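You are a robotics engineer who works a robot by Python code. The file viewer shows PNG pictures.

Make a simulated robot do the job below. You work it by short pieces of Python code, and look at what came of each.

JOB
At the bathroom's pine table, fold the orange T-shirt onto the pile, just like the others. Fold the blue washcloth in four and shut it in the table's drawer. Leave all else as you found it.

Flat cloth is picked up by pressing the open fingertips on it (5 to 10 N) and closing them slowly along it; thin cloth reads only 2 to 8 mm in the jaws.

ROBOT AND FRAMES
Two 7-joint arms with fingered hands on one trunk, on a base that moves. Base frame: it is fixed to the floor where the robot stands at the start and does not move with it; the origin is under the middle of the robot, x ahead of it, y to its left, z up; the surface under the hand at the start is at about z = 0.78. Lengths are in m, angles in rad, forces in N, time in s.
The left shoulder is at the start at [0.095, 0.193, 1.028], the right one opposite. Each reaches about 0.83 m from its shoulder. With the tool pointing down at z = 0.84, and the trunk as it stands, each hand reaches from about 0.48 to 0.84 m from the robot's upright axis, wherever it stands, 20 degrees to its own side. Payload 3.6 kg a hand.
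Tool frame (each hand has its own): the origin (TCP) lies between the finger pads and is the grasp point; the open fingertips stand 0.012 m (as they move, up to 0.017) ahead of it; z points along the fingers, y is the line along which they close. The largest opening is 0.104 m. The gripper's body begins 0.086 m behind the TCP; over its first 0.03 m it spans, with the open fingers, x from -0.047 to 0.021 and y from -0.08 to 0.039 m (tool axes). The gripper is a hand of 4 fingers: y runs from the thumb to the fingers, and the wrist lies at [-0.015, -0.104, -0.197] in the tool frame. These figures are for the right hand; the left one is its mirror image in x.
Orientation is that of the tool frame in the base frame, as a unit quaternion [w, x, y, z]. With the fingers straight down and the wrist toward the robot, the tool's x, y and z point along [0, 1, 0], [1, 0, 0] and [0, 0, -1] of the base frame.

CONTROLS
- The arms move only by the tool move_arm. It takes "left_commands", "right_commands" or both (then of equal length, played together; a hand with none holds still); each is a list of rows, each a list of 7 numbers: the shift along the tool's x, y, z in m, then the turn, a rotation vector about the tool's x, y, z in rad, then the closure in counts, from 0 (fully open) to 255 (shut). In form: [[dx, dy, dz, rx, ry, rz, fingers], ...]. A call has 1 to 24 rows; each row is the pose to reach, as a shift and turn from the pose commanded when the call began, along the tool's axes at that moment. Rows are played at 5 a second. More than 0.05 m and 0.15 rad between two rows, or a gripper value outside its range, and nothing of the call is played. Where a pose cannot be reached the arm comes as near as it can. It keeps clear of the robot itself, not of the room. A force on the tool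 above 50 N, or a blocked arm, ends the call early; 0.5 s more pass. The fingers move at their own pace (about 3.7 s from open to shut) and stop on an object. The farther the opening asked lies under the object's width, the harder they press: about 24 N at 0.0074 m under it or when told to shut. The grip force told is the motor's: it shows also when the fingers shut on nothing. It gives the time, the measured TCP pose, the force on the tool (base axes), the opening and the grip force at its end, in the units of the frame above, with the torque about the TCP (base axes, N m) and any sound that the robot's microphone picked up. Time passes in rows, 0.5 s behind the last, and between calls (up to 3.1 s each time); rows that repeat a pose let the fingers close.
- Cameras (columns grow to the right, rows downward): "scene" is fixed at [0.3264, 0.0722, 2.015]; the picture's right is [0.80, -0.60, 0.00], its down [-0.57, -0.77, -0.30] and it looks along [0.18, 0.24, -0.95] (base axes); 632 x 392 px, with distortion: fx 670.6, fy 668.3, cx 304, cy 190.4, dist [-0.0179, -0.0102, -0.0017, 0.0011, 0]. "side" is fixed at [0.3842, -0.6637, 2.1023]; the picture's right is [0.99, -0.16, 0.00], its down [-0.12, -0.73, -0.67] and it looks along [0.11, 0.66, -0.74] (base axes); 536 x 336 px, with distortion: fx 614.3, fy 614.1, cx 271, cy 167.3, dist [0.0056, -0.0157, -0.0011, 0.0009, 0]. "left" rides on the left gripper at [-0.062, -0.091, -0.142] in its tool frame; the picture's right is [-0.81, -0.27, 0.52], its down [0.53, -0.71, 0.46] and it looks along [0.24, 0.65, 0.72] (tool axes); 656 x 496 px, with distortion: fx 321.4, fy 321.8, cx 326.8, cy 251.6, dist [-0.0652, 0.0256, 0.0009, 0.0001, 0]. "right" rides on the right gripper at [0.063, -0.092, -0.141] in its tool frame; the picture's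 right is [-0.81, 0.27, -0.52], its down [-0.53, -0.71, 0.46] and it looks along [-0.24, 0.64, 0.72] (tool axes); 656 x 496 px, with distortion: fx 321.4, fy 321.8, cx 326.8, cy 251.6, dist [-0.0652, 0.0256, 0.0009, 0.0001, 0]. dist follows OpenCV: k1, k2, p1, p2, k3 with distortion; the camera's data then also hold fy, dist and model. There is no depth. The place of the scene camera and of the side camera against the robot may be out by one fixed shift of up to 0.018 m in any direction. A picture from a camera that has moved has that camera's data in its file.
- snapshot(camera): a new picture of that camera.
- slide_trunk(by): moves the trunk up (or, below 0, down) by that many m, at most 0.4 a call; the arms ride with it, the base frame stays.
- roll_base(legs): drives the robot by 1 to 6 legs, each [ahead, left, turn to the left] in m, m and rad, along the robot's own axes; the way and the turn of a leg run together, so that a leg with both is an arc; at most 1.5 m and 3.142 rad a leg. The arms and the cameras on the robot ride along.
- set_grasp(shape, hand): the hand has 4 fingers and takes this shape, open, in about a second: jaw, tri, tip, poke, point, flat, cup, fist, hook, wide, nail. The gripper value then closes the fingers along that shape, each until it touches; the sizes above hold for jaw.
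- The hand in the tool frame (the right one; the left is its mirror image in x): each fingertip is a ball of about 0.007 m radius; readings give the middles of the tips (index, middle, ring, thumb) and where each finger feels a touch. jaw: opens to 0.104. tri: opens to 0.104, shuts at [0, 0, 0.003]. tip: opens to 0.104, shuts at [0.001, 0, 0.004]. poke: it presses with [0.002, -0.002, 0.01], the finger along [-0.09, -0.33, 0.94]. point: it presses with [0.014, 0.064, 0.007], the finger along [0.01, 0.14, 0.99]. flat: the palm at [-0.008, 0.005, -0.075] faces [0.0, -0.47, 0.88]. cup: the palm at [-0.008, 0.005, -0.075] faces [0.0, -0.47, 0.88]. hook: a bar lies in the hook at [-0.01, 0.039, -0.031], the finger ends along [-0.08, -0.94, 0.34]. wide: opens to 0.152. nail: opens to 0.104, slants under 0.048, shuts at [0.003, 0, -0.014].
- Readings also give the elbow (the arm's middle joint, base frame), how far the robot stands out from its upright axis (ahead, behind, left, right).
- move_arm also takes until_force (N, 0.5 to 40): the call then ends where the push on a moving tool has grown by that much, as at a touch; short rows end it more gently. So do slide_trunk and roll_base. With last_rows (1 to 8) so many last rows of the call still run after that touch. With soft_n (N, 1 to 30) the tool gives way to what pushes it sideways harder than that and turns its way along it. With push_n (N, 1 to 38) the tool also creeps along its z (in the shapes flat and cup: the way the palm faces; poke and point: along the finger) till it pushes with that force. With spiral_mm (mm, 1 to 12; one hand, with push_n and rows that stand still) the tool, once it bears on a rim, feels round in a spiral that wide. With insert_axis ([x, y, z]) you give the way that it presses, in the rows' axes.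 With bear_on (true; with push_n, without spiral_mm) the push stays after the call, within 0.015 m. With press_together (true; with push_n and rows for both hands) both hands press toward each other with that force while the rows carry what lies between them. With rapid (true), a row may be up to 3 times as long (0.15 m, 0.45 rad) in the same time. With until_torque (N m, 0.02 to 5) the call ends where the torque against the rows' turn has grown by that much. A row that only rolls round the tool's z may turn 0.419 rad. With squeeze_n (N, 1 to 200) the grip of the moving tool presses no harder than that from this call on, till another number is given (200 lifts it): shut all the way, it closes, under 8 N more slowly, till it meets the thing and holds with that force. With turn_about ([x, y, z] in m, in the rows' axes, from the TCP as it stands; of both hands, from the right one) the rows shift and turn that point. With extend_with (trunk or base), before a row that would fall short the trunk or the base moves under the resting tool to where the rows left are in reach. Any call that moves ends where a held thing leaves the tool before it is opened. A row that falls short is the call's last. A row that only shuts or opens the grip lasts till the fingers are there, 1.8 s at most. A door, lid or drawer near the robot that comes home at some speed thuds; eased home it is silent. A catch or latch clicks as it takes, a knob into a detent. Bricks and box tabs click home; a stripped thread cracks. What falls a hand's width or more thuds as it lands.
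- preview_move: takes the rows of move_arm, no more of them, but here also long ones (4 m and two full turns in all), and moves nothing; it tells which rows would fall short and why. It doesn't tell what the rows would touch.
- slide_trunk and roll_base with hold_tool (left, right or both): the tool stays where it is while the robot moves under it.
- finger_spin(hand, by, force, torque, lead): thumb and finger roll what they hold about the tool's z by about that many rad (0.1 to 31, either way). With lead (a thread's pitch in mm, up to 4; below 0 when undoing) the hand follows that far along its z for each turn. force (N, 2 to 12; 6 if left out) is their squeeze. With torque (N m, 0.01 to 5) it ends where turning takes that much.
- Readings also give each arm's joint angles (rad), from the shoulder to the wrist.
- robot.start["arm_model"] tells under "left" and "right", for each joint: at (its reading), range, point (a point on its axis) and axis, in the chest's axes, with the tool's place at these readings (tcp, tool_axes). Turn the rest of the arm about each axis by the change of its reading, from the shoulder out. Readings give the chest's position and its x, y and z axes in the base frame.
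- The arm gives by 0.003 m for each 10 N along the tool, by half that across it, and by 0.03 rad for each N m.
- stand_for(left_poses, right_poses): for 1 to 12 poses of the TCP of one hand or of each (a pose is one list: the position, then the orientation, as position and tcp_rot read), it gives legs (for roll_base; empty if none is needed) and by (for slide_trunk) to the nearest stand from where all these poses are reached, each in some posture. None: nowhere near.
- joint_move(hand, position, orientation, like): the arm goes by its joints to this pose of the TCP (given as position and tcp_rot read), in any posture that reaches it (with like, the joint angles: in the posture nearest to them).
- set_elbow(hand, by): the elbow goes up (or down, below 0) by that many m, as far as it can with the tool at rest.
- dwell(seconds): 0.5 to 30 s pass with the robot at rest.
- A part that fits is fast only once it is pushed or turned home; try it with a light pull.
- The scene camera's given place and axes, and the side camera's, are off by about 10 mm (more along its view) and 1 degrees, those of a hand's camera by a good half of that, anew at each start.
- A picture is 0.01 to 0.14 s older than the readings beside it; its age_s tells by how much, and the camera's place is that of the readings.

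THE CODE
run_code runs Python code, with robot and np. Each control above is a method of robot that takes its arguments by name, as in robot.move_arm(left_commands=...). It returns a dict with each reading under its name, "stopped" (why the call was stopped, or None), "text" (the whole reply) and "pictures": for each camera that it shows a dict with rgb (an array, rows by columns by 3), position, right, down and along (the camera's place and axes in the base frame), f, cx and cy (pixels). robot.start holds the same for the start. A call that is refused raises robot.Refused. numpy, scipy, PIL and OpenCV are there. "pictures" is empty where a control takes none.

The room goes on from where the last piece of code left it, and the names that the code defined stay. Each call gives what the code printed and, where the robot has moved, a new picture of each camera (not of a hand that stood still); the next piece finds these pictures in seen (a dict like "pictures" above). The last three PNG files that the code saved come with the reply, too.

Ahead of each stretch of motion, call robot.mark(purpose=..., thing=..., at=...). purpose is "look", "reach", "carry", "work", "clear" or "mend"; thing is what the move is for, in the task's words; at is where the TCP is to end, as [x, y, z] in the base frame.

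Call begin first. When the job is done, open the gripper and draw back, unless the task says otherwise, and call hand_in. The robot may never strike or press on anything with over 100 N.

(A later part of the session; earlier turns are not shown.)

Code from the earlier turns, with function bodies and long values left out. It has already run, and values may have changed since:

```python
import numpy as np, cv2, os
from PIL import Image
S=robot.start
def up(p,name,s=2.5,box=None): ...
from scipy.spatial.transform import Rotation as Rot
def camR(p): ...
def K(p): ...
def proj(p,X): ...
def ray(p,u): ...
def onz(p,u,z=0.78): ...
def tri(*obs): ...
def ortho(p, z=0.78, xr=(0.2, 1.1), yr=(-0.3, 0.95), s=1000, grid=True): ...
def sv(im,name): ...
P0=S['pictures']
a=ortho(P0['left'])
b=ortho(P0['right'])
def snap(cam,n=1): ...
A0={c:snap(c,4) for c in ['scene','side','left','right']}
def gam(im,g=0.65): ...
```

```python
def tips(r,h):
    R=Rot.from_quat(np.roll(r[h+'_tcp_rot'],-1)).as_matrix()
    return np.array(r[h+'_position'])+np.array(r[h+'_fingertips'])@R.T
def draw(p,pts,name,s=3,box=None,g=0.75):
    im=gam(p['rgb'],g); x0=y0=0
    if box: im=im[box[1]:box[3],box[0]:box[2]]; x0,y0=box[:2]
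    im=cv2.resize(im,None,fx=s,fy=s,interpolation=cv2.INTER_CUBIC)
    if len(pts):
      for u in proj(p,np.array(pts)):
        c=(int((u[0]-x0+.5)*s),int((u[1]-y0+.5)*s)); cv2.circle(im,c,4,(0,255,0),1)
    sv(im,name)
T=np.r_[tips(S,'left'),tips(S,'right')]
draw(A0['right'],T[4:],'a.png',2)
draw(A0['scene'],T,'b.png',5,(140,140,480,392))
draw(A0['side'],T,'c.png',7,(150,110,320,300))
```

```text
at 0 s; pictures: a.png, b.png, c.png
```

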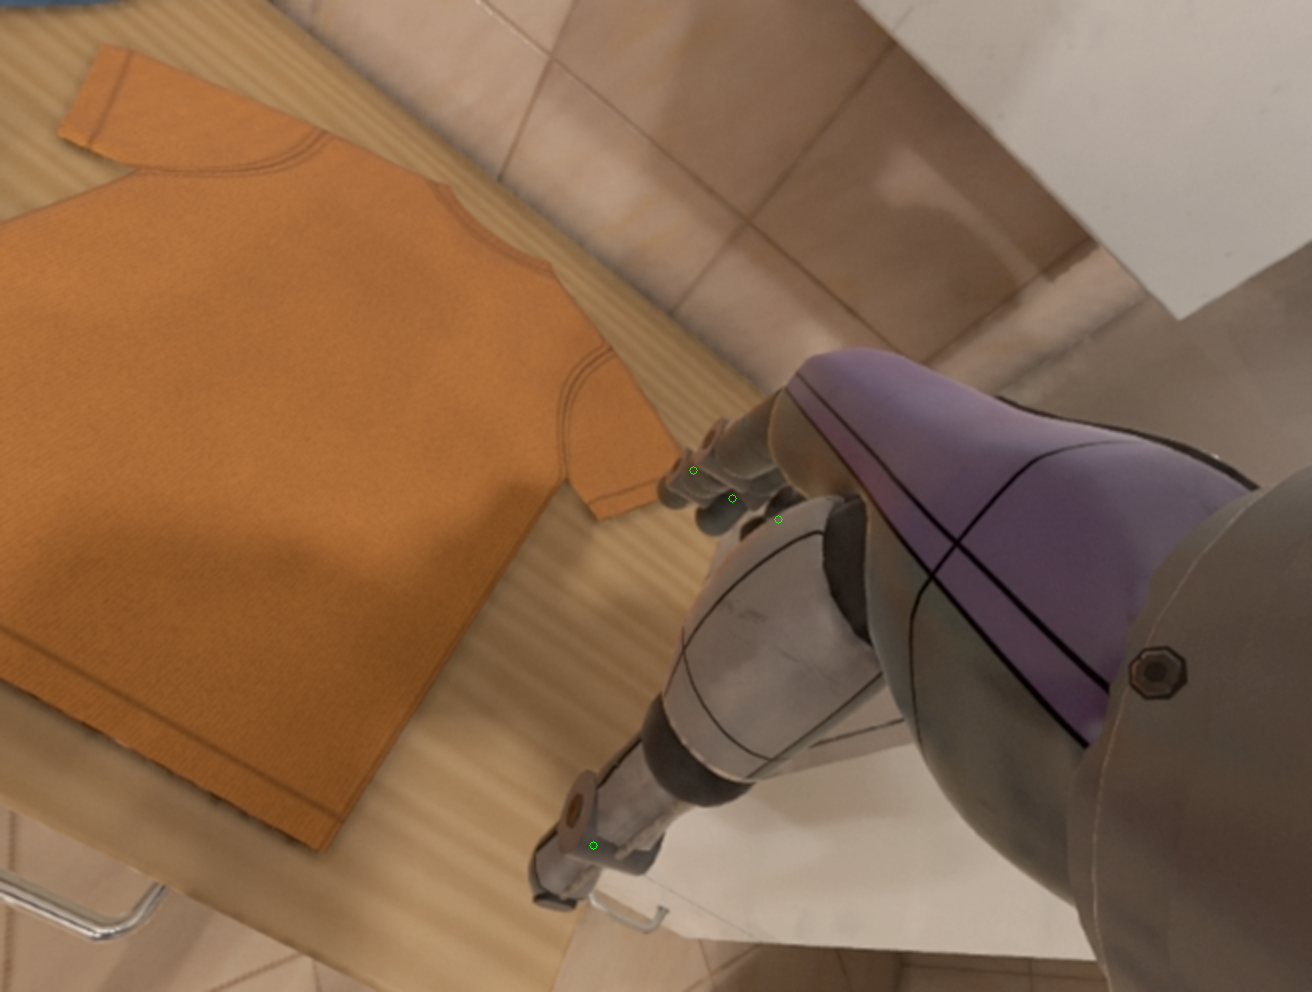

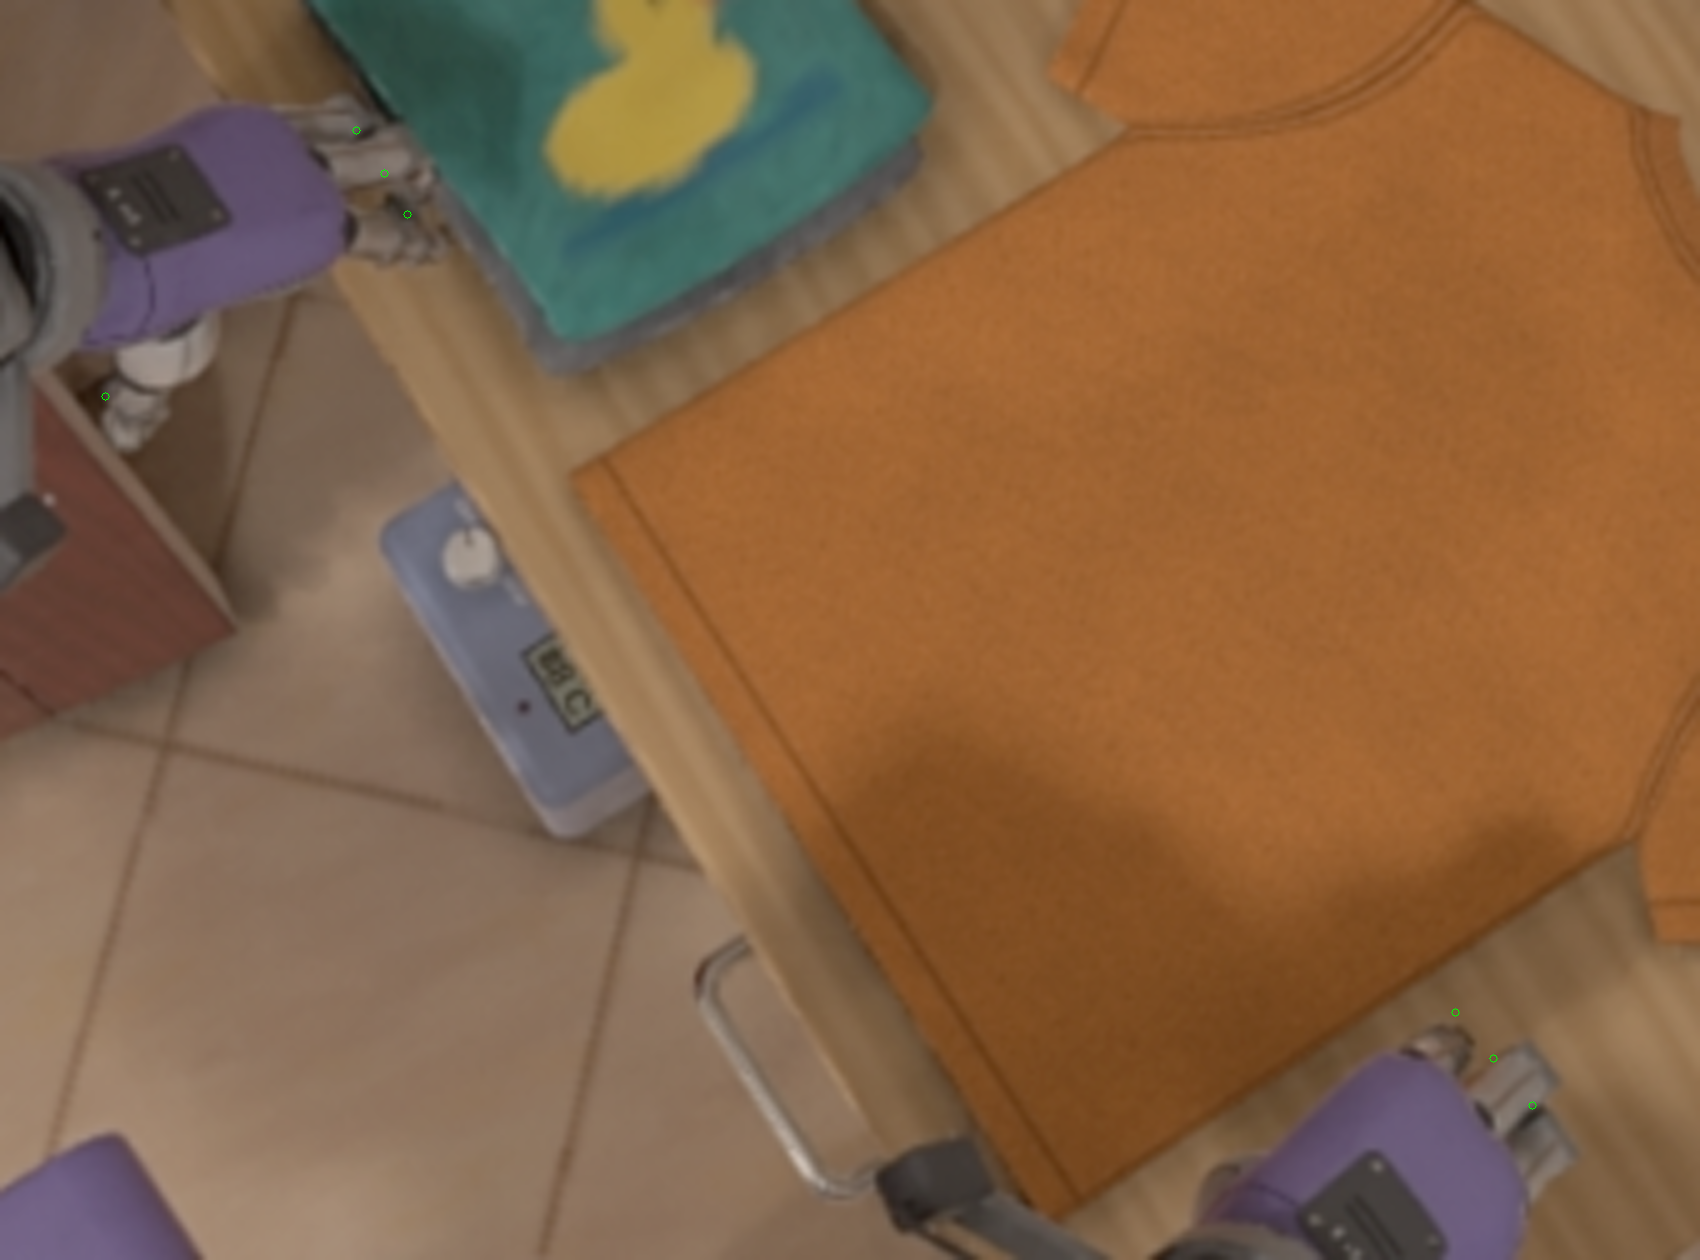

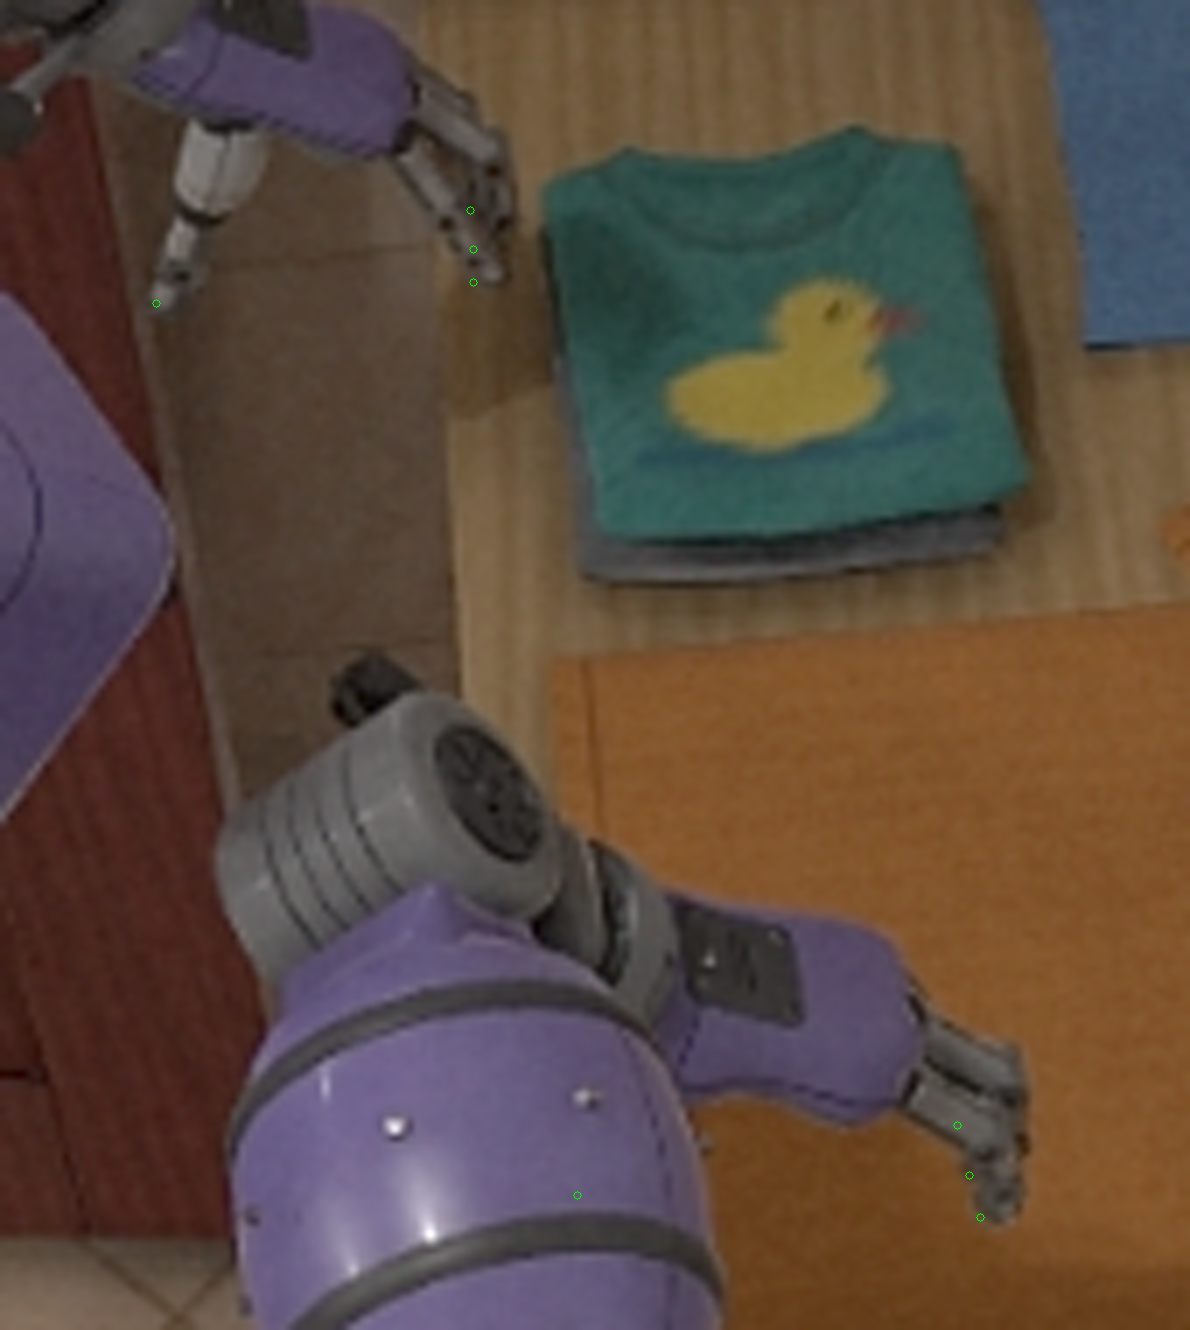

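```python
from scipy.optimize import least_squares
def px(u,s,o=(0,0)): return (np.array(u,float)+.5)/s-.5+np.array(o)
obs={ # name: {cam: px}
'hemL':{'scene':px((636,588),2.5),'side':px((686,613),3),'left':px((877,569),2)},
'hemR':{'scene':px((878,960),2.5),'right':px((320,853),2)},
'slLo':{'scene':px((930,278),2.5),'side':px((1029,506),3),'left':px((604,310),2),'right':px((103,43),2)},
'slLi':{'scene':px((873,387),2.5),'side':px((948,560),3),'left':px((684,330),2),'right':px((57,134),2)},
'pitL':{'scene':px((912,414),2.5),'left':px((718,296),2),'right':px((137,169),2)},
'neckL':{'scene':px((1190,408),2.5),'right':px((451,185),2)},
'neckR':{'scene':px((1272,517),2.5),'right':px((552,263),2)},
'slRi':{'scene':px((1177,821),2.5),'right':px((598,519),2),'side':px((1027,945),3)},
'pitR':{'scene':px((1168,768),2.5),'right':px((566,480),2)},
'wNR':{'scene':px((790,298),2.5),'side':px((916,478),3)},
'wFR':{'scene':px((1046,154),2.5),'left':px((545,254),2)},
'tFL':{'scene':px((352,212),2.5),'side':px((634,322),3),'left':px((338,893),2)},
'beak':{'scene':px((775,525),8,(185,70)),'side':px((640,636),9,(205,85))},
'gFR':{'scene':px((1128,722),8,(185,70)),'side':px((825,835),9,(205,85)),'left':px((608,248),7,(250,140))},
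'gNR':{'scene':px((545,1098),8,(185,70)),'side':px((280,905),9,(205,85)),'left':px((935,935),7,(250,140))},
'knob':{'scene':px((470,557),5,(140,140)),'left':px((906,826),2)},
'handleR':{'scene':px((830,1188),5,(140,140)),'right':px((108,932),2)},
}
flat=['hemL','hemR','slLo','slLi','pitL','neckL','neckR','slRi','pitR','wNR','wFR','tFL']
known=[('left',T[0],px((355,710),7,(250,140))),('left',T[1],px((222,808),7,(250,140))),('left',T[2],px((65,875),7,(250,140))),('left',T[3],px((705,890),2)),
('right',T[4],px((674,492),2)),('right',T[5],px((714,518),2)),('right',T[7],px((554,885),2)),
('scene',T[3],px((124,434),5,(140,140))),('scene',T[0],px((428,250),5,(140,140))),
('side',T[3],px((165,303),7,(150,110))),('side',T[0],px((490,268),7,(150,110))),('side',T[6],px((998,1200),7,(150,110)))]
cams=['scene','side','left','right']
def corr(p,d):
    q=dict(p); R=camR(p); q['position']=np.array(p['position'])+d[:3]@R
    R2=Rot.from_rotvec(d[3:]).as_matrix().T@R
    q['right'],q['down'],q['along']=R2; return q
names=list(obs)
X0=np.array([tri(*[(A0[c],u) for c,u in obs[n].items()])[0] for n in names])
def res(v):
    D=v[:24].reshape(4,6); zt=v[24]; X=v[25:].reshape(-1,3); r=[]
    C={c:corr(A0[c],D[i]) for i,c in enumerate(cams)}
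    for n,x in zip(names,X):
        for c,u in obs[n].items(): r+=list((proj(C[c],x)-u)/0.8)
        if n in flat: r.append((x[2]-zt+(0.003 if n=='tFL' else 0))/0.002)
    for c,x,u in known: r+=list((proj(C[c],x)-u)/(2.5 if c in('left','right') else 1.2))
    for i,c in enumerate(cams):
        sp,sr=(0.014,0.012) if i<2 else (0.005,0.008)
        r+=list(D[i,:3]/sp)+list(D[i,3:]/sr)
    r.append((zt-0.783)/0.01)
    return np.array(r)
sol=least_squares(res,np.r_[np.zeros(24),0.783,X0.ravel()],x_scale=0.01)
CD={c:sol.x[6*i:6*i+6] for i,c in enumerate(cams)}
np.set_printoptions(precision=4,suppress=True,linewidth=160)
print(CD, sol.x[24], np.sqrt(np.mean(sol.fun**2)))
for n,x in zip(names,sol.x[25:].reshape(-1,3)): print(n,x)
def cc(pics): return {c:corr(p,CD[c]) for c,p in pics.items()}
B0=cc(A0)
print('door foot',onz(B0['scene'],px((466,661),2.5),0.01),onz(B0['scene'],px((0,878),2.5),0.01),onz(B0['side'],px((0,855),3),0.01),onz(B0['side'],px((550,860),3),0.01))
print('door handle',tri((B0['scene'],px((50,340),2.5)),(B0['side'],px((362,158),3))))
print('plate',tri((B0['scene'],px((30,253),2.5)),(B0['side'],px((380,76),3))))
```

```text
{'scene': array([-0.0057, -0.0108, -0.0181,  0.002 ,  0.0022, -0.0097]), 'side': array([-0.0042,  0.0025, -0.0064, -0.0011,  0.0005,  0.0061]), 'left': array([ 0.0042, -0.0022,  0.0088,  0.0026,  0.0045,  0.0057]), 'right': array([ 0.0089, -0.0058,  0.002 ,  0.0081, -0.0137, -0.0045])} 0.7793974953971206 0.5621985681441852
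hemL [0.4368 0.386  0.7799]
hemR [0.419  0.0552 0.7794]
slLo [0.7786 0.4609 0.779 ]
slLi [0.6858 0.4097 0.7802]
pitL [0.6992 0.3734 0.7778]
neckL [0.8798 0.2466 0.7788]
neckR [0.8723 0.1404 0.7795]
slRi [0.6607 0.0052 0.7811]
pitR [0.6784 0.0379 0.7788]
wNR [0.6777 0.5132 0.7798]
wFR [0.9302 0.4929 0.7801]
tFL [0.429  0.791  0.7754]
beak [0.5915 0.5112 0.8167]
gFR [0.6319 0.4197 0.8132]
gNR [0.4634 0.4256 0.8095]
knob [0.4181 0.5322 0.1646]
handleR [0.363  0.1156 0.6959]
door foot [[0.2842 0.6205 0.01  ]] [[-0.3072  0.7246  0.01  ]] [[-0.4638  0.7527  0.01  ]] [[0.2441 0.6229 0.01  ]]
door handle (array([0.2158, 0.6065, 1.1595]), [array([-0.8,  0.4]), array([ 0.5, -0. ])])
plate (array([0.2419, 0.6127, 1.2327]), [array([ 0.3, -0.2]), array([-0.2,  0. ])])
at 0 s; pictures: none, as the robot has not moved
```

```python
def vplane(p,u): 
    d=ray(p,u)[0]; return p['position'][:2],d[:2]/np.linalg.norm(d[:2])
def isect(a,b):
    t=np.linalg.solve(np.c_[a[1],-b[1]],b[0]-a[0]); return a[0]+t[0]*a[1]
e=isect(vplane(B0['side'],px((1050,1008),3)),vplane(B0['right'],px((1095,960),2))); print('tall edge',e)
d=ray(B0['side'],px((1196,272),3))[0]; t=(e[1]-B0['side']['position'][1])/d[1]; print('top',B0['side']['position']+t*d)
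zt=(B0['side']['position']+t*d)[2]
print('top edges',onz(B0['side'],px([(1540,1008),(1608,230)],3),zt))
def hit(p,u,l):  # ray with plane through camera l[0] and two pixels
    n=np.cross(*ray(l[0],l[1])); d=ray(p,u)[0]; t=n@(l[0]['position']-p['position'])/(n@d); return p['position']+t*d
print('cab bottom left front',hit(B0['scene'],px((1265,410),2.5),(B0['right'],px([(855,0),(1180,320)],2))))
print('cab bottom right front',hit(B0['right'],px((1180,320),2),(B0['scene'],px([(1265,410),(1580,822)],2.5))))
print('logo',tri((B0['scene'],px((1576,278),2.5)),(B0['side'],px((1265,230),3))))
# pipes on the left wall (y about 0.72..0.78)
for y in (0.70,0.76):
  for u in [(1100,182),(1012,148),(1050,22)]:
    d=ray(B0['side'],px(u,3))[0]; t=(y-B0['side']['position'][1])/d[1]; print(y,u,B0['side']['position']+t*d)
sv(ortho(B0['scene'],0.78,(0.3,1.0),(-0.15,0.85),1500),'a.png')
sv(ortho(B0['side'],0.78,(0.3,1.0),(-0.15,0.85),1500),'b.png')
```

```text
tall edge [ 0.5162 -0.3725]
top [ 0.516  -0.3725  1.8302]
top edges [[ 0.516  -0.5538  1.8302]
 [ 0.6135 -0.375   1.8302]]
cab bottom left front [0.7853 0.1802 1.0753]
cab bottom right front [ 0.7597 -0.172   1.0787]
logo (array([0.776 , 0.1141, 1.4029]), [array([ 2.5, -2.5]), array([-1.7,  1.2])])
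0.7 (1100, 182) [0.8931 0.7    0.9686]
0.7 (1012, 148) [0.8006 0.7    1.022 ]
0.7 (1050, 22) [0.8248 0.7    1.1582]
0.76 (1100, 182) [0.9156 0.76   0.9188]
0.76 (1012, 148) [0.819  0.76   0.9745]
0.76 (1050, 22) [0.8443 0.76   1.1166]
at 0 s; pictures: a.png, b.png
```

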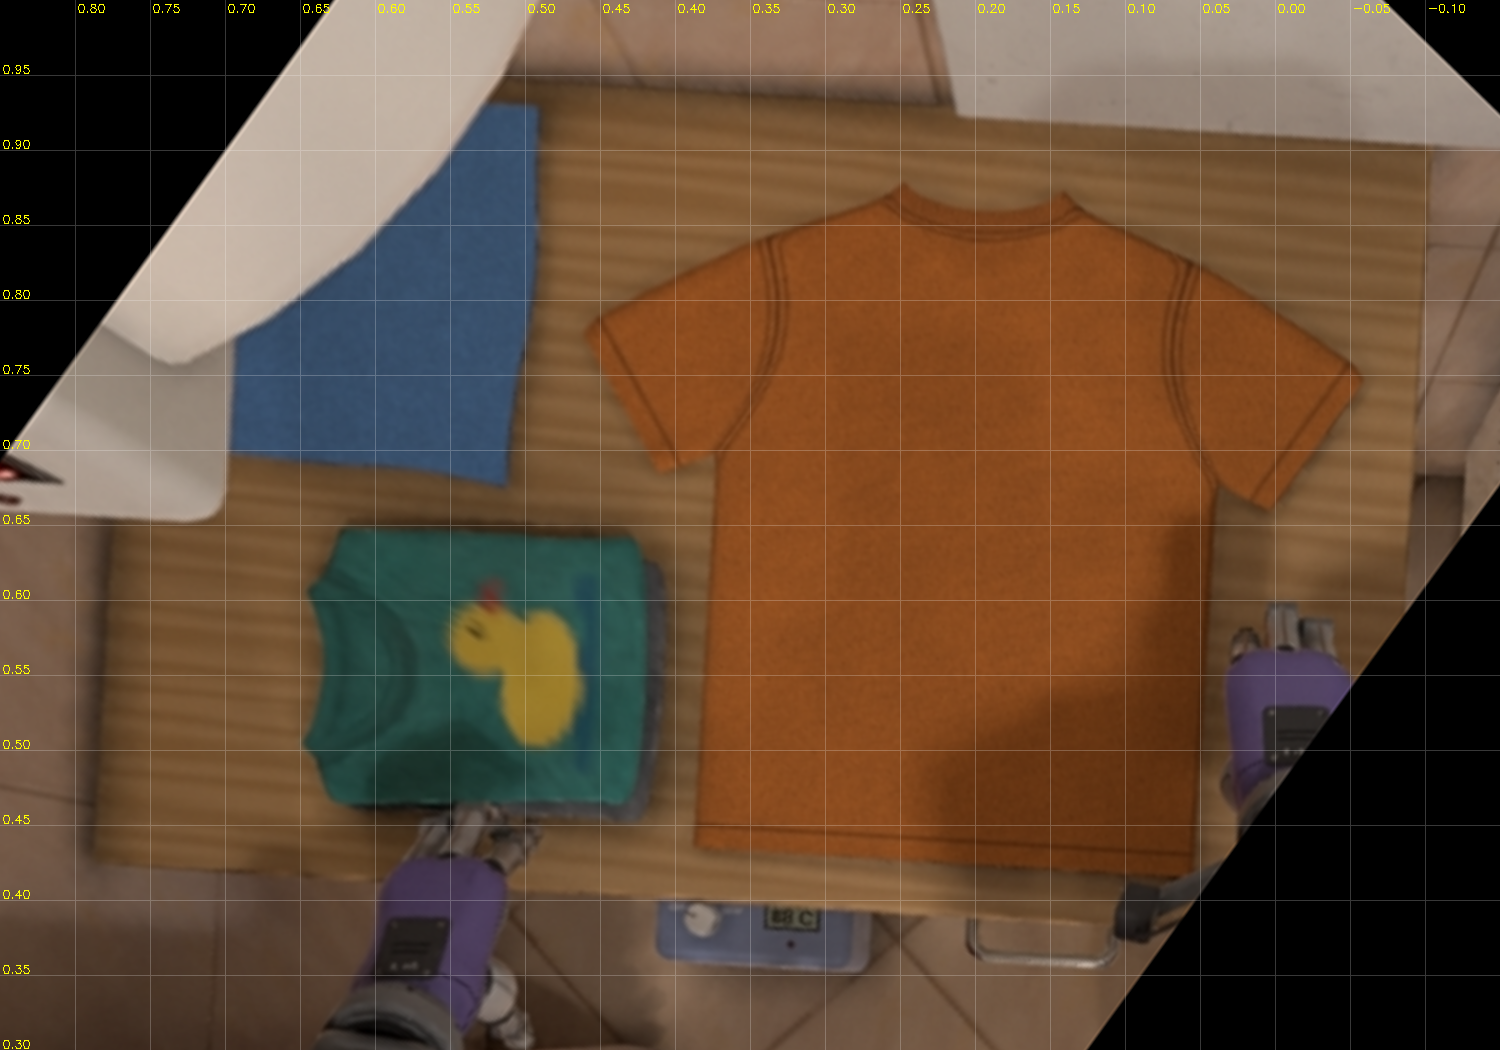

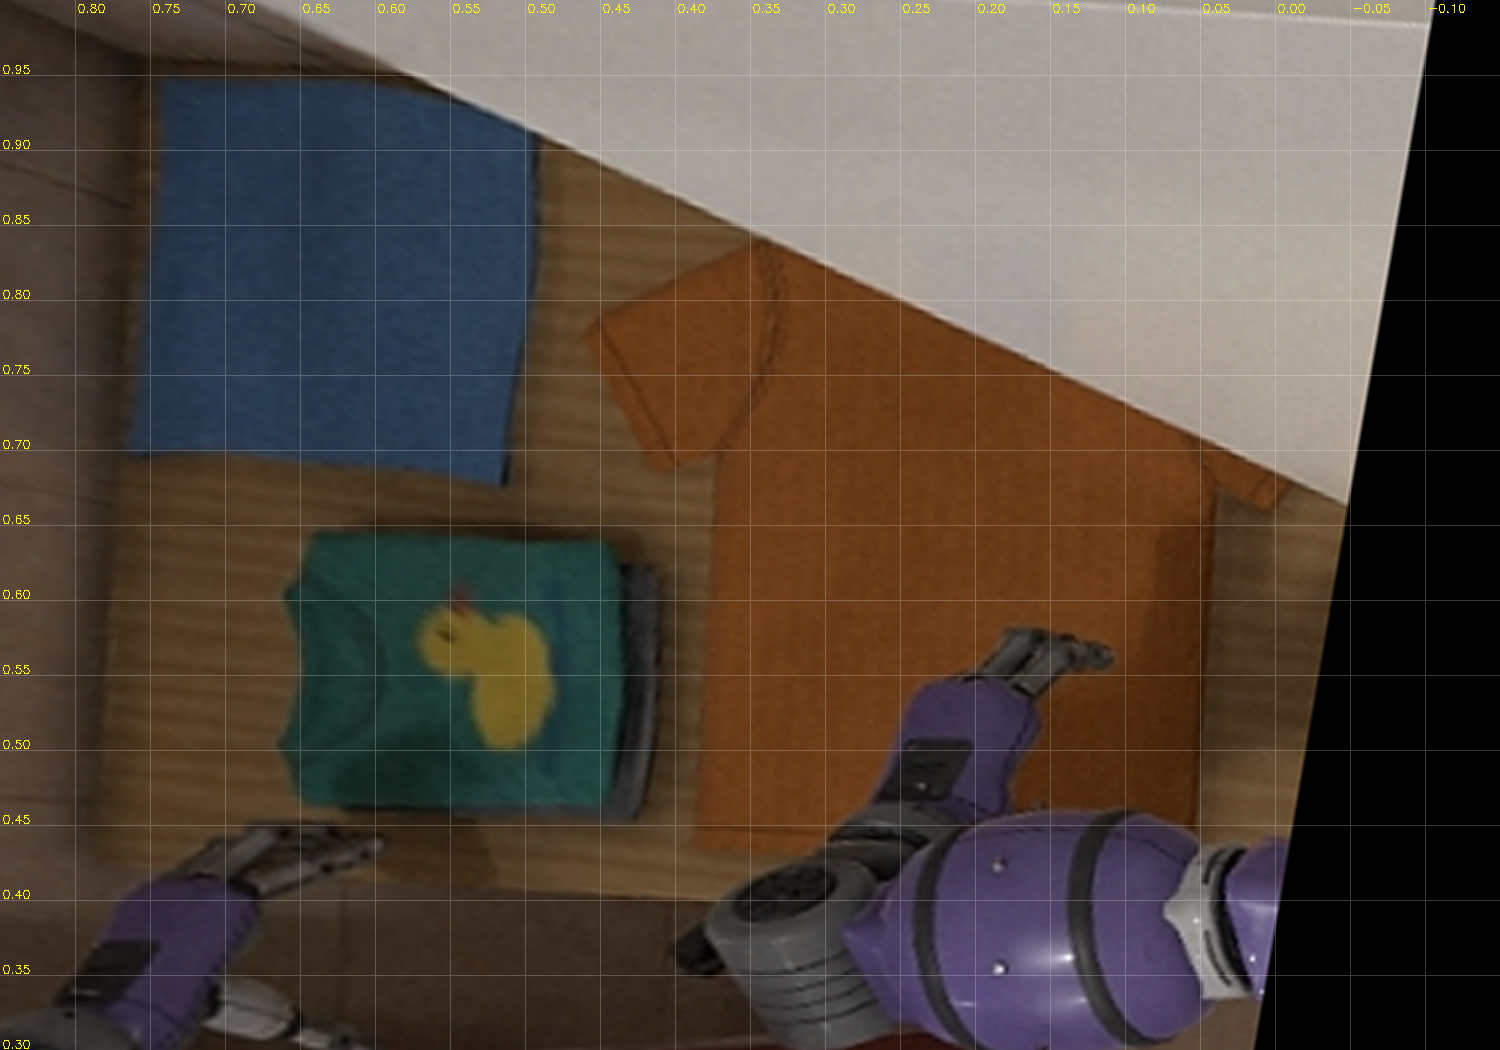

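```python
AM=S['arm_model']
def fk(h,q,chest):
    m=AM[h]; R=np.eye(3); t=np.zeros(3); pts=[]; axs=[]
    for i in range(7):
        p=R@np.array(m['point'][i])+t; a=R@np.array(m['axis'][i]); a/=np.linalg.norm(a)
        pts.append(p); axs.append(a)
        th=q[i]-m['at'][i]; Kx=np.array([[0,-a[2],a[1]],[a[2],0,-a[0]],[-a[1],a[0],0]])
        Ri=np.eye(3)+np.sin(th)*Kx+(1-np.cos(th))*Kx@Kx
        R=Ri@R; t=Ri@(t-p)+p
    cp,cR=chest
    return cR@(R@np.array(m['tcp'])+t)+cp, cR@R@np.array(m['tool_axes']).T, np.array(pts)@cR.T+cp, np.array(axs)@cR.T
def Rz(a): return Rot.from_euler('z',a,degrees=True).as_matrix()
def chest_of(r): return np.array(r['chest position']),np.array(r['chest axes']).T
CH0=chest_of(S)
def chest_at(x,y,hd,ch=CH0): return Rz(hd)@(ch[0]-[-0.0025,0,0])+[x,y,0],Rz(hd)@ch[1]
RD=np.array([[0,1,0],[1,0,0],[0,0,-1.]]).T
def ori(yaw,pitch=0,roll=0):
    # yaw of tool y from +x; pitch>0: fingers point ahead (wrist lower, back); roll>0: fingers point to the left of tool y
    return Rz(yaw)@Rot.from_euler('y',-pitch,degrees=True).as_matrix()@Rot.from_euler('x',roll,degrees=True).as_matrix()@RD
def quat(R): return list(np.roll(Rot.from_matrix(R).as_quat(),1))
def Rq(q): return Rot.from_quat(np.roll(q,-1)).as_matrix()
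def ik(h,p,R,chest,q0,it=80,mar=0.05):
    q=np.array(q0,float); lo,hi=np.array(AM[h]['range']).T; lo=lo+mar; hi=hi-mar
    for k in range(it):
        P,Q,pts,axs=fk(h,q,chest)
        e=np.r_[p-P,0.3*Rot.from_matrix(R@Q.T).as_rotvec()]
        if np.linalg.norm(e)<2e-4: break
        J=np.r_[np.cross(axs,P-pts).T,0.3*axs.T]
        for _ in range(3):
            dq=J.T@np.linalg.solve(J@J.T+4e-4*np.eye(6),e)
            bad=((q<=lo)&(dq<0))|((q>=hi)&(dq>0))
            if not bad.any(): break
            J[:,bad]=0
        dq*=min(1,0.25/max(np.abs(dq).max(),1e-9)); q=np.clip(q+dq,lo,hi)
    return q,np.linalg.norm(e),pts
for h in('left','right'):
    P,Q,pts,_=fk(h,S[h+'_joint angles'],CH0); print(P,pts)
def rowto(r,h,p,R,g):
    p0=np.array(r[h+'_position']);R0=Rq(r[h+'_tcp_rot'])
    return list(R0.T@(np.array(p)-p0))+list(Rot.from_matrix(R0.T@R).as_rotvec())+[g]
o=robot.preview_move(right_commands=[rowto(S,'right',[0.72,-0.03,0.8],ori(45),100),rowto(S,'right',[0.75,0.25,0.8],ori(45),100)],left_commands=[rowto(S,'left',[0.44,0.08,0.8],ori(-80),100),rowto(S,'left',[0.45,0.2,0.8],ori(-80),100)])
print(o)
print(robot.stand_for(left_poses=[[0.44,0.08,0.8]+quat(ori(-80)),[0.76,0.44,0.8]+quat(ori(-45)),[0.75,0.14,0.8]+quat(ori(-45))],right_poses=[[0.72,-0.03,0.8]+quat(ori(45)),[0.75,0.25,0.8]+quat(ori(45)),[0.45,0.36,0.8]+quat(ori(80))]))
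```

```text
[0.3693 0.4476 0.9493] [[0.0948 0.1246 1.0282]
 [0.0948 0.1926 1.0282]
 [0.0811 0.279  0.9948]
 [0.0692 0.4908 0.9354]
 [0.1367 0.501  1.0039]
 [0.2651 0.4625 1.1467]
 [0.2982 0.4625 1.1027]]
[0.4743 0.023  0.9867] [[ 0.0948 -0.1246  1.0282]
 [ 0.0948 -0.1926  1.0282]
 [ 0.1748 -0.2268  1.0627]
 [ 0.3701 -0.2797  1.1501]
 [ 0.3878 -0.1866  1.1696]
 [ 0.3698  0.0079  1.1839]
 [ 0.4029  0.0079  1.14  ]]
{'stopped': None, 'text': 'right hand would fall short: row 2 (row 2: the arm is stretched; short by 0.173 m and 0.0 rad; no clear posture reaches the last pose from here; it does with the base 0.2 m ahead and 0.0 to the left; with extend_with the robot looks for a place from which the rows are in reach)\nleft fingertips at the last pose, as now bent (base frame): [[0.454, 0.142, 0.797], [0.471, 0.144, 0.796], [0.488, 0.146, 0.8], [0.44, 0.258, 0.798]]\nright fingertips at the last pose, as now bent (base frame): [[0.787, 0.295, 0.797], [0.8, 0.284, 0.796], [0.812, 0.272, 0.8], [0.708, 0.208, 0.798]]', 'right hand would fall short': 'row 2 (row 2: the arm is stretched; short by 0.173 m and 0.0 rad; no clear posture reaches the last pose from here; it does with the base 0.2 m ahead and 0.0 to the left; with extend_with the robot looks for a place from which the rows are in reach)', 'left fingertips at the last pose, as now bent (base frame)': [[0.454, 0.142, 0.797], [0.471, 0.144, 0.796], [0.488, 0.146, 0.8], [0.44, 0.258, 0.798]], 'right fingertips at the last pose, as now bent (base frame)': [[0.787, 0.295, 0.797], [0.8, 0.284, 0.796], [0.812, 0.272, 0.8], [0.708, 0.208, 0.798]], 'pictures': {}}
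{'stopped': None, 'text': 'legs: [[0.3, 0.075, 0.0]]\nby: 0.2', 'legs': [[0.3, 0.075, 0.0]], 'by': 0.2, 'pictures': {}}
at 0 s; pictures: scene, side
```

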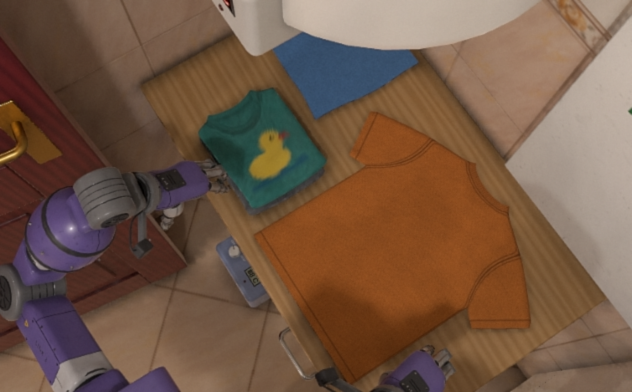

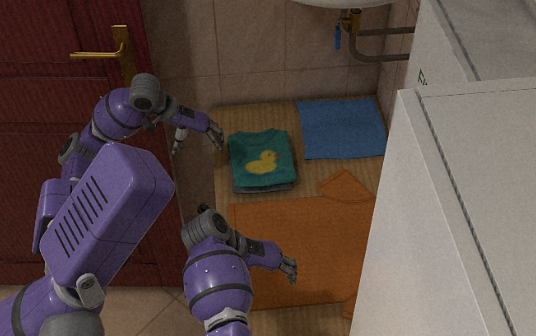

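```python
def pv(r,h,poses,g=100):
    o=robot.preview_move(**{h+'_commands':[rowto(r,h,p,R,g) for p,R in poses]})
    return o['text'].split('\n')[0]
for p,R in [([0.78,-0.19,0.8],ori(0)),([0.82,-0.19,0.8],ori(0)),([0.72,0.1,0.8],ori(25)),([0.66,0.2,0.8],ori(35)),([0.6,0.25,0.8],ori(45)),([0.75,0.25,0.8],ori(45)),([0.45,0.2,0.8],ori(80)),([0.4,0.2,0.8],ori(80)),([0.35,0.2,0.8],ori(80)),([0.35,0.0,0.8],ori(80)),([0.35,-0.1,0.8],ori(0))]:
    q,e,pts=ik('right',np.array(p),R,CH0,S['right_joint angles'])
    print(p,'mine',round(e,3),q.round(2),pts[3].round(2),np.linalg.norm(pts[5]-pts[1]).round(3),'|',pv(S,'right',[(p,R)])[:260])
```

```text
[0.78, -0.19, 0.8] mine 0.0 [ 2.16  0.37 -1.6   0.73  1.31 -0.91  0.46] [ 0.4  -0.28  1.01] 0.582 | every row is in reach
[0.82, -0.19, 0.8] mine 0.018 [ 2.15  0.06 -1.57  0.08  1.55 -0.85  0.04] [ 0.41 -0.22  1.01] 0.601 | right hand would fall short: row 1 (row 1: the arm is stretched; short by 0.023 m and 0.0 rad; the last pose is in reach with the trunk moved by -0.1 m; with extend_with the robot looks for a place from which the rows are in reach)
[0.72, 0.1, 0.8] mine 0.0 [ 2.15 -0.1  -1.58  0.66  1.31 -0.92  0.41] [ 0.4  -0.13  1.01] 0.587 | every row is in reach
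[0.66, 0.2, 0.8] mine 0.0 [ 2.15 -0.25 -1.59  0.69  1.3  -0.92  0.42] [ 0.39 -0.09  1.01] 0.585 | every row is in reach
[0.6, 0.25, 0.8] mine 0.0 [ 2.16 -0.27 -1.62  0.86  1.3  -0.92  0.44] [ 0.39 -0.08  1.01] 0.57 | every row is in reach
[0.75, 0.25, 0.8] mine 0.079 [ 2.13 -0.35 -1.57  0.38  1.53 -0.74 -0.04] [ 0.38 -0.06  1.01] 0.6 | right hand would fall short: row 1 (row 1: the arm is stretched; short by 0.099 m and 0.192 rad; no clear posture reaches the last pose from here; it does with the base 0.2 m ahead and 0.0 to the left; with extend_with the robot looks for a place from which th
[0.45, 0.2, 0.8] mine 0.0 [ 2.18  0.09 -1.64  1.63  1.43 -0.86  0.19] [ 0.41 -0.19  1.02] 0.455 | every row is in reach
[0.4, 0.2, 0.8] mine 0.0 [ 2.2   0.1  -1.67  1.81  1.3  -0.87  0.42] [ 0.41 -0.19  1.02] 0.418 | every row is in reach
[0.35, 0.2, 0.8] mine 0.0 [ 2.22  0.07 -1.68  1.96  1.17 -0.91  0.64] [ 0.41 -0.19  1.03] 0.383 | every row is in reach
[0.35, 0.0, 0.8] mine 0.0 [ 2.17  0.79 -1.66  2.42  1.29 -0.89  0.3 ] [ 0.33 -0.39  1.02] 0.268 | every row is in reach
[0.35, -0.1, 0.8] mine 0.07 [ 2.44  0.61 -1.91  2.46  1.04 -1.52  1.92] [ 0.36 -0.35  1.08] 0.256 | right hand would fall short: row 1 (row 1: joint 4 at its end (1 is at the shoulder); short by 0.103 m and 0.0 rad; the last pose is in reach with the trunk moved by 0.15 m; with extend_with the robot looks for a place from which the rows are in reach)
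at 0 s; pictures: scene, side
```

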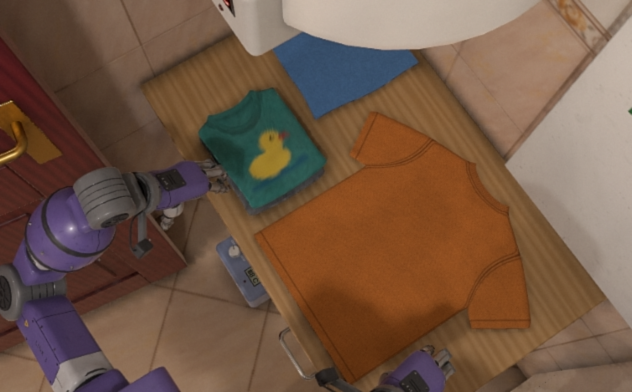

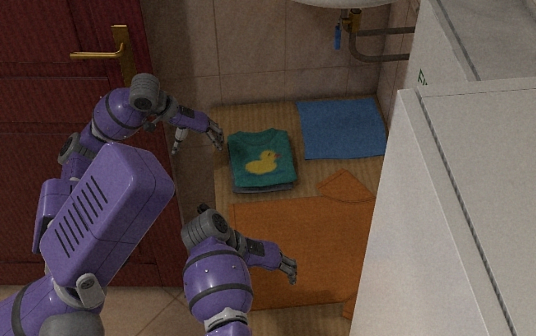

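```python
ims=[ortho(B0[c],0.12,(-0.3,0.8),(-0.4,0.9),500) for c in cams]
sv(gam(np.r_[np.c_[ims[0].transpose(2,0,1),ims[1].transpose(2,0,1)].transpose(1,2,0),np.c_[ims[2].transpose(2,0,1),ims[3].transpose(2,0,1)].transpose(1,2,0)]),'a.png')
```

```text
at 0 s; pictures: a.png
```

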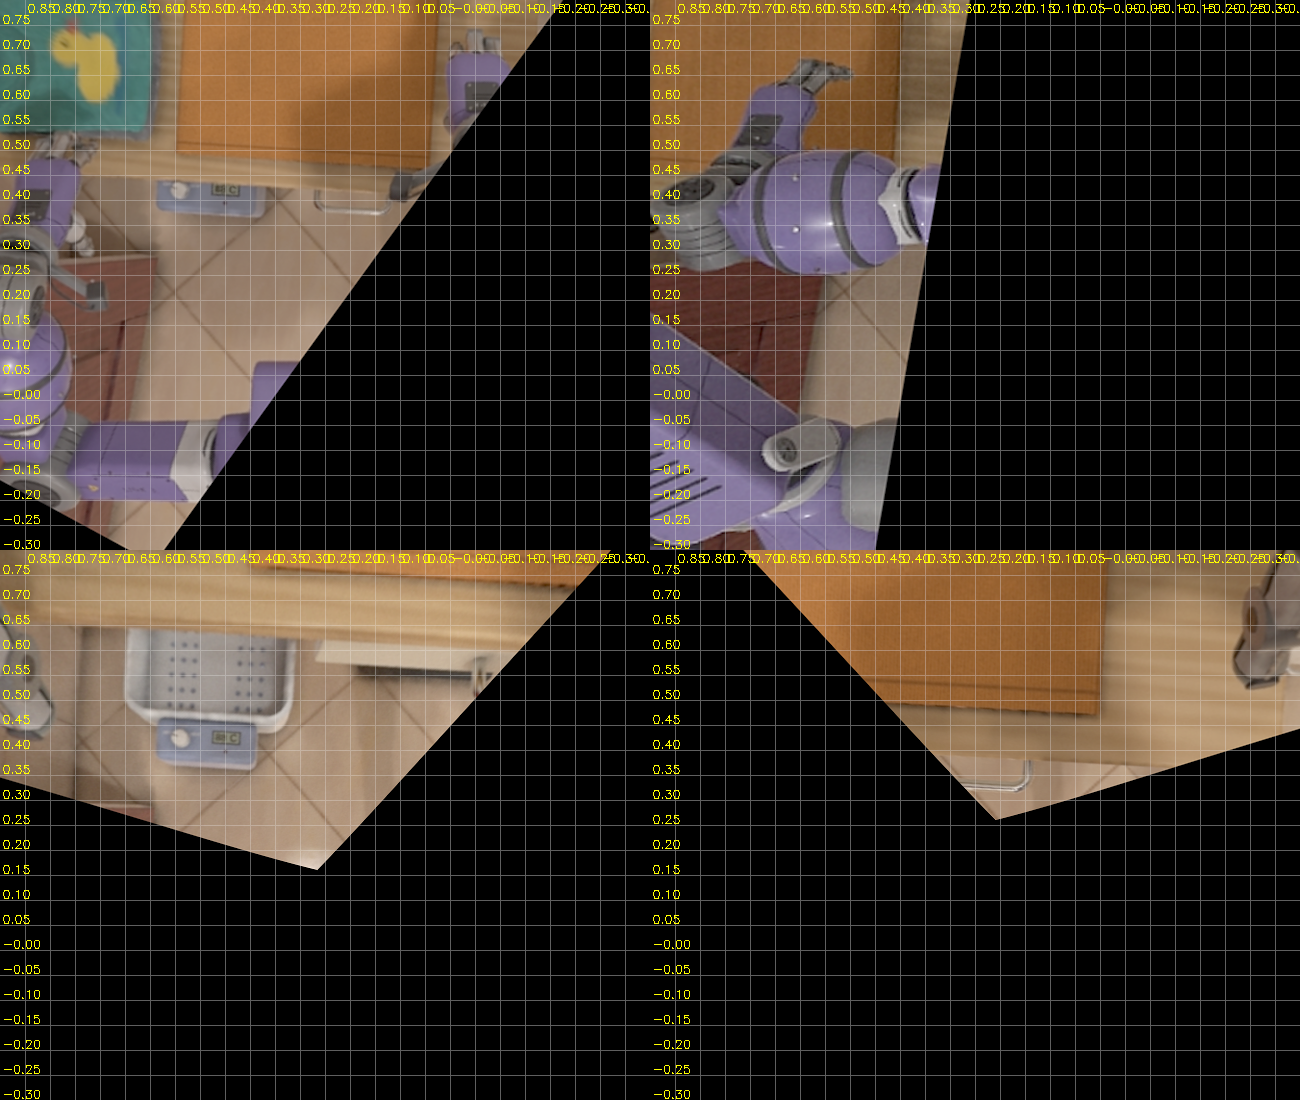

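```python
ZT=0.779
def sdbox(P,lo,hi,yaw=-3.3,piv=None):
    lo=np.array(lo,float);hi=np.array(hi,float); piv=np.array(piv if piv is not None else lo,float)
    Q=(P-piv)@Rz(yaw)+piv
    d=np.maximum(lo-Q,Q-hi); return np.linalg.norm(np.maximum(d,0),axis=-1)+np.minimum(d.max(-1),0)
ROOM={'door':lambda P:sdbox(P,[-0.55,0.615,0],[0.28,0.66,2.0],-10,[0.28,0.615,0]),
'dhandle':lambda P:sdbox(P,[0.06,0.555,1.13],[0.23,0.63,1.19],-10,[0.28,0.615,0]),
'wallL':lambda P:sdbox(P,[-1,0.795,0],[1.2,1,2.5],-3.3,[0.43,0.795,0]),
'wallB':lambda P:sdbox(P,[0.945,-1,0],[1.2,1,2.5],-3.3,[0.945,0.45,0]),
'wcab':lambda P:sdbox(P,[0.785,-0.175,1.072],[1,0.182,2],-3.3,[0.785,0.18,0]),
'tall':lambda P:sdbox(P,[0.50,-1,0],[1,-0.37,1.84],-3.3,[0.516,-0.37,0]),
'heater':lambda P:sdbox(P,[0.54,0.37,1.2],[1,0.8,2],-3.3),
'pipes':lambda P:sdbox(P,[0.78,0.68,0.92],[1,0.8,1.3],-3.3),
'table':lambda P:sdbox(P,[0.385,-0.08,0.65],[0.92,0.8,ZT],-3.3,[0.385,0.1,0])}
def balls(h,q,chest):
    P,Q,pts,axs=fk(h,q,chest); m=1 if h=='right' else -1
    B=[]
    for a,b,r in[(pts[1],pts[3],0.058),(pts[3],pts[4],0.06),(pts[4],pts[5],0.065)]:
        for t in np.linspace(0,1,5): B.append([*(a+t*(b-a)),r if not(r==0.065 and t==1) else 0.045])
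    B+=[[*(pts[5]+s*0.025*axs[5]),0.045] for s in(-1,1)]
    for v,r in[((-0.015,-0.07,-0.14),0.04),((-0.012,-0.02,-0.09),0.04),((0.063,-0.092,-0.141),0.025)]:
        B.append([*(P+Q@(np.array(v)*[m,1,1])),r])
    return np.array(B)
def clear(h,q,chest):
    B=balls(h,q,chest); d={k:(f(B[:,:3])-B[:,3]).min() for k,f in ROOM.items()}
    k=min(d,key=d.get); return d[k],k,B
def lerp(a,b,t):
    return (np.array(a[0])*(1-t)+np.array(b[0])*t, Rot.from_rotvec(t*Rot.from_matrix(b[1]@a[1].T).as_rotvec()).as_matrix()@a[1])
def dense(way,dp=0.04,dr=0.14):
    out=[]
    for a,b in zip(way[:-1],way[1:]):
        n=int(max(1,np.ceil(np.linalg.norm(np.array(a[0])-b[0])/dp),np.ceil(Rot.from_matrix(b[1]@a[1].T).magnitude()/dr)))
        out+=[lerp(a,b,(i+1)/n) for i in range(n)]
    return out
def sim(L,R,chest,qL,qR,verbose=False):
    n=len(L or R); worst={'errL':0,'errR':0,'room':(9,''),'arms':9,'mar':9}
    q={'left':np.array(qL),'right':np.array(qR)}
    for i in range(n):
        Bs={}; info=''
        for h,W in(('left',L),('right',R)):
            if W:
                q[h],e,pts=ik(h,np.array(W[i][0]),W[i][1],chest,q[h]); k='err'+h[0].upper(); worst[k]=max(worst[k],round(e,3))
                info+=' %s e%.3f elb%s q%s'%(h[0],e,pts[3].round(2),q[h].round(1))
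            d,k,Bs[h]=clear(h,q[h],chest)
            if d<worst['room'][0]: worst['room']=(round(d,3),h+' '+k,i)
            info+=' %s %.3f'%(k,d)
        a,b=Bs['left'],Bs['right']; dd=(np.linalg.norm(a[:,None,:3]-b[None,:,:3],axis=-1)-a[:,None,3]-b[None,:,3]).min()
        worst['arms']=min(worst['arms'],round(dd,3))
        if verbose: print(i,info,'arms %.3f'%dd)
    worst.pop('mar'); return worst,q['left'],q['right']
# shirt frame
O=np.array([0.428,0.2206]); SY=-3.45; U=Rz(SY)[:2,0]; V=Rz(SY)[:2,1]
def st(s,t,z=0): return np.r_[O+s*U+t*V,ZT+z]
def lean(R,a): return Rot.from_rotvec(np.r_[U,0]*np.radians(-a)).as_matrix()@R   # a>0: wrist leans to +y
def arc(s,t0,t1,R,a0,a1,n=12,k=0.85,z0=0.012,z1=0.025):
    c=(t0+t1)/2; d=(t0-t1)/2; out=[]
    for f in np.linspace(0,1,n+1):
        out.append((st(s,c+d*np.cos(np.pi*f),z0+(z1-z0)*f+k*abs(d)*np.sin(np.pi*f)),lean(R,a0+(a1-a0)*f)))
    return out
for b in[(0.03,0.12,25),(0.05,0.12,25),(0.05,0.15,20),(0.03,0.15,30),(0.05,0.1,30),(0.05,0.15,10)]:
    ch=chest_at(*b)
    L=arc(0.06,-0.152,-0.03,ori(-3.5),-10,40); R=arc(0.293,-0.214,0.033,ori(-15),0,45)
    qL,_,_=ik('left',*L[0],ch,S['left_joint angles']); qR,_,_=ik('right',*R[0],ch,S['right_joint angles'])
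    print(b,sim(L,R,ch,qL,qR)[0])
ch=chest_at(0.05,0.12,25); qL,_,_=ik('left',*L[0],ch,S['left_joint angles']); qR,_,_=ik('right',*R[0],ch,S['right_joint angles'])
_=sim(L[::3],R[::3],ch,qL,qR,True)
```

```text
(0.03, 0.12, 25) {'errL': np.float64(0.237), 'errR': 0, 'room': (np.float64(-0.028), 'left door', 10), 'arms': np.float64(0.045)}
(0.05, 0.12, 25) {'errL': np.float64(0.226), 'errR': 0, 'room': (np.float64(-0.032), 'left door', 0), 'arms': np.float64(0.055)}
(0.05, 0.15, 20) {'errL': np.float64(0.227), 'errR': 0, 'room': (np.float64(-0.051), 'left door', 0), 'arms': np.float64(0.049)}
(0.03, 0.15, 30) {'errL': np.float64(0.28), 'errR': 0, 'room': (np.float64(-0.064), 'left door', 9), 'arms': np.float64(0.096)}
(0.05, 0.1, 30) {'errL': np.float64(0.233), 'errR': 0, 'room': (np.float64(-0.019), 'left door', 1), 'arms': np.float64(0.07)}
(0.05, 0.15, 10) {'errL': np.float64(0.198), 'errR': np.float64(0.011), 'room': (np.float64(-0.037), 'left door', 12), 'arms': np.float64(-0.0)}
0  l e0.226 elb[0.23 0.59 0.98] q[-0.9  2.5  1.3  2.4  0.6 -1.1  1.5] door -0.032 r e0.000 elb[ 0.44 -0.23  1.03] q[ 2.3  1.3 -1.8  1.9  0.9 -1.3  1.5] table 0.062 arms 0.198
1  l e0.200 elb[0.23 0.59 0.99] q[-0.8  2.5  1.4  2.4  0.9 -1.1  1.6] door -0.031 r e0.000 elb[ 0.48 -0.18  1.06] q[ 2.4  1.1 -1.7  1.9  1.  -1.7  1.4] wcab 0.104 arms 0.202
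2  l e0.128 elb[0.23 0.59 1.  ] q[-0.8  2.5  1.4  2.3  1.  -1.   1.6] door -0.030 r e0.000 elb[ 0.52 -0.07  1.09] q[ 2.5  0.7 -1.8  1.6  1.  -1.9  1.4] wcab 0.081 arms 0.149
3  l e0.058 elb[0.23 0.59 0.99] q[-0.9  2.5  1.4  2.3  0.9 -0.8  1.6] door -0.031 r e0.000 elb[0.52 0.05 1.07] q[ 2.4  0.3 -1.8  1.2  1.  -1.9  1.3] heater 0.109 arms 0.106
4  l e0.017 elb[0.23 0.59 0.98] q[-1.1  2.5  1.5  2.2  0.8 -0.6  1.6] door -0.029 r e0.000 elb[0.49 0.14 1.01] q[ 2.2  0.  -2.   0.8  0.9 -1.8  1.2] table 0.043 arms 0.055
at 0 s; pictures: none, as the robot has not moved
```

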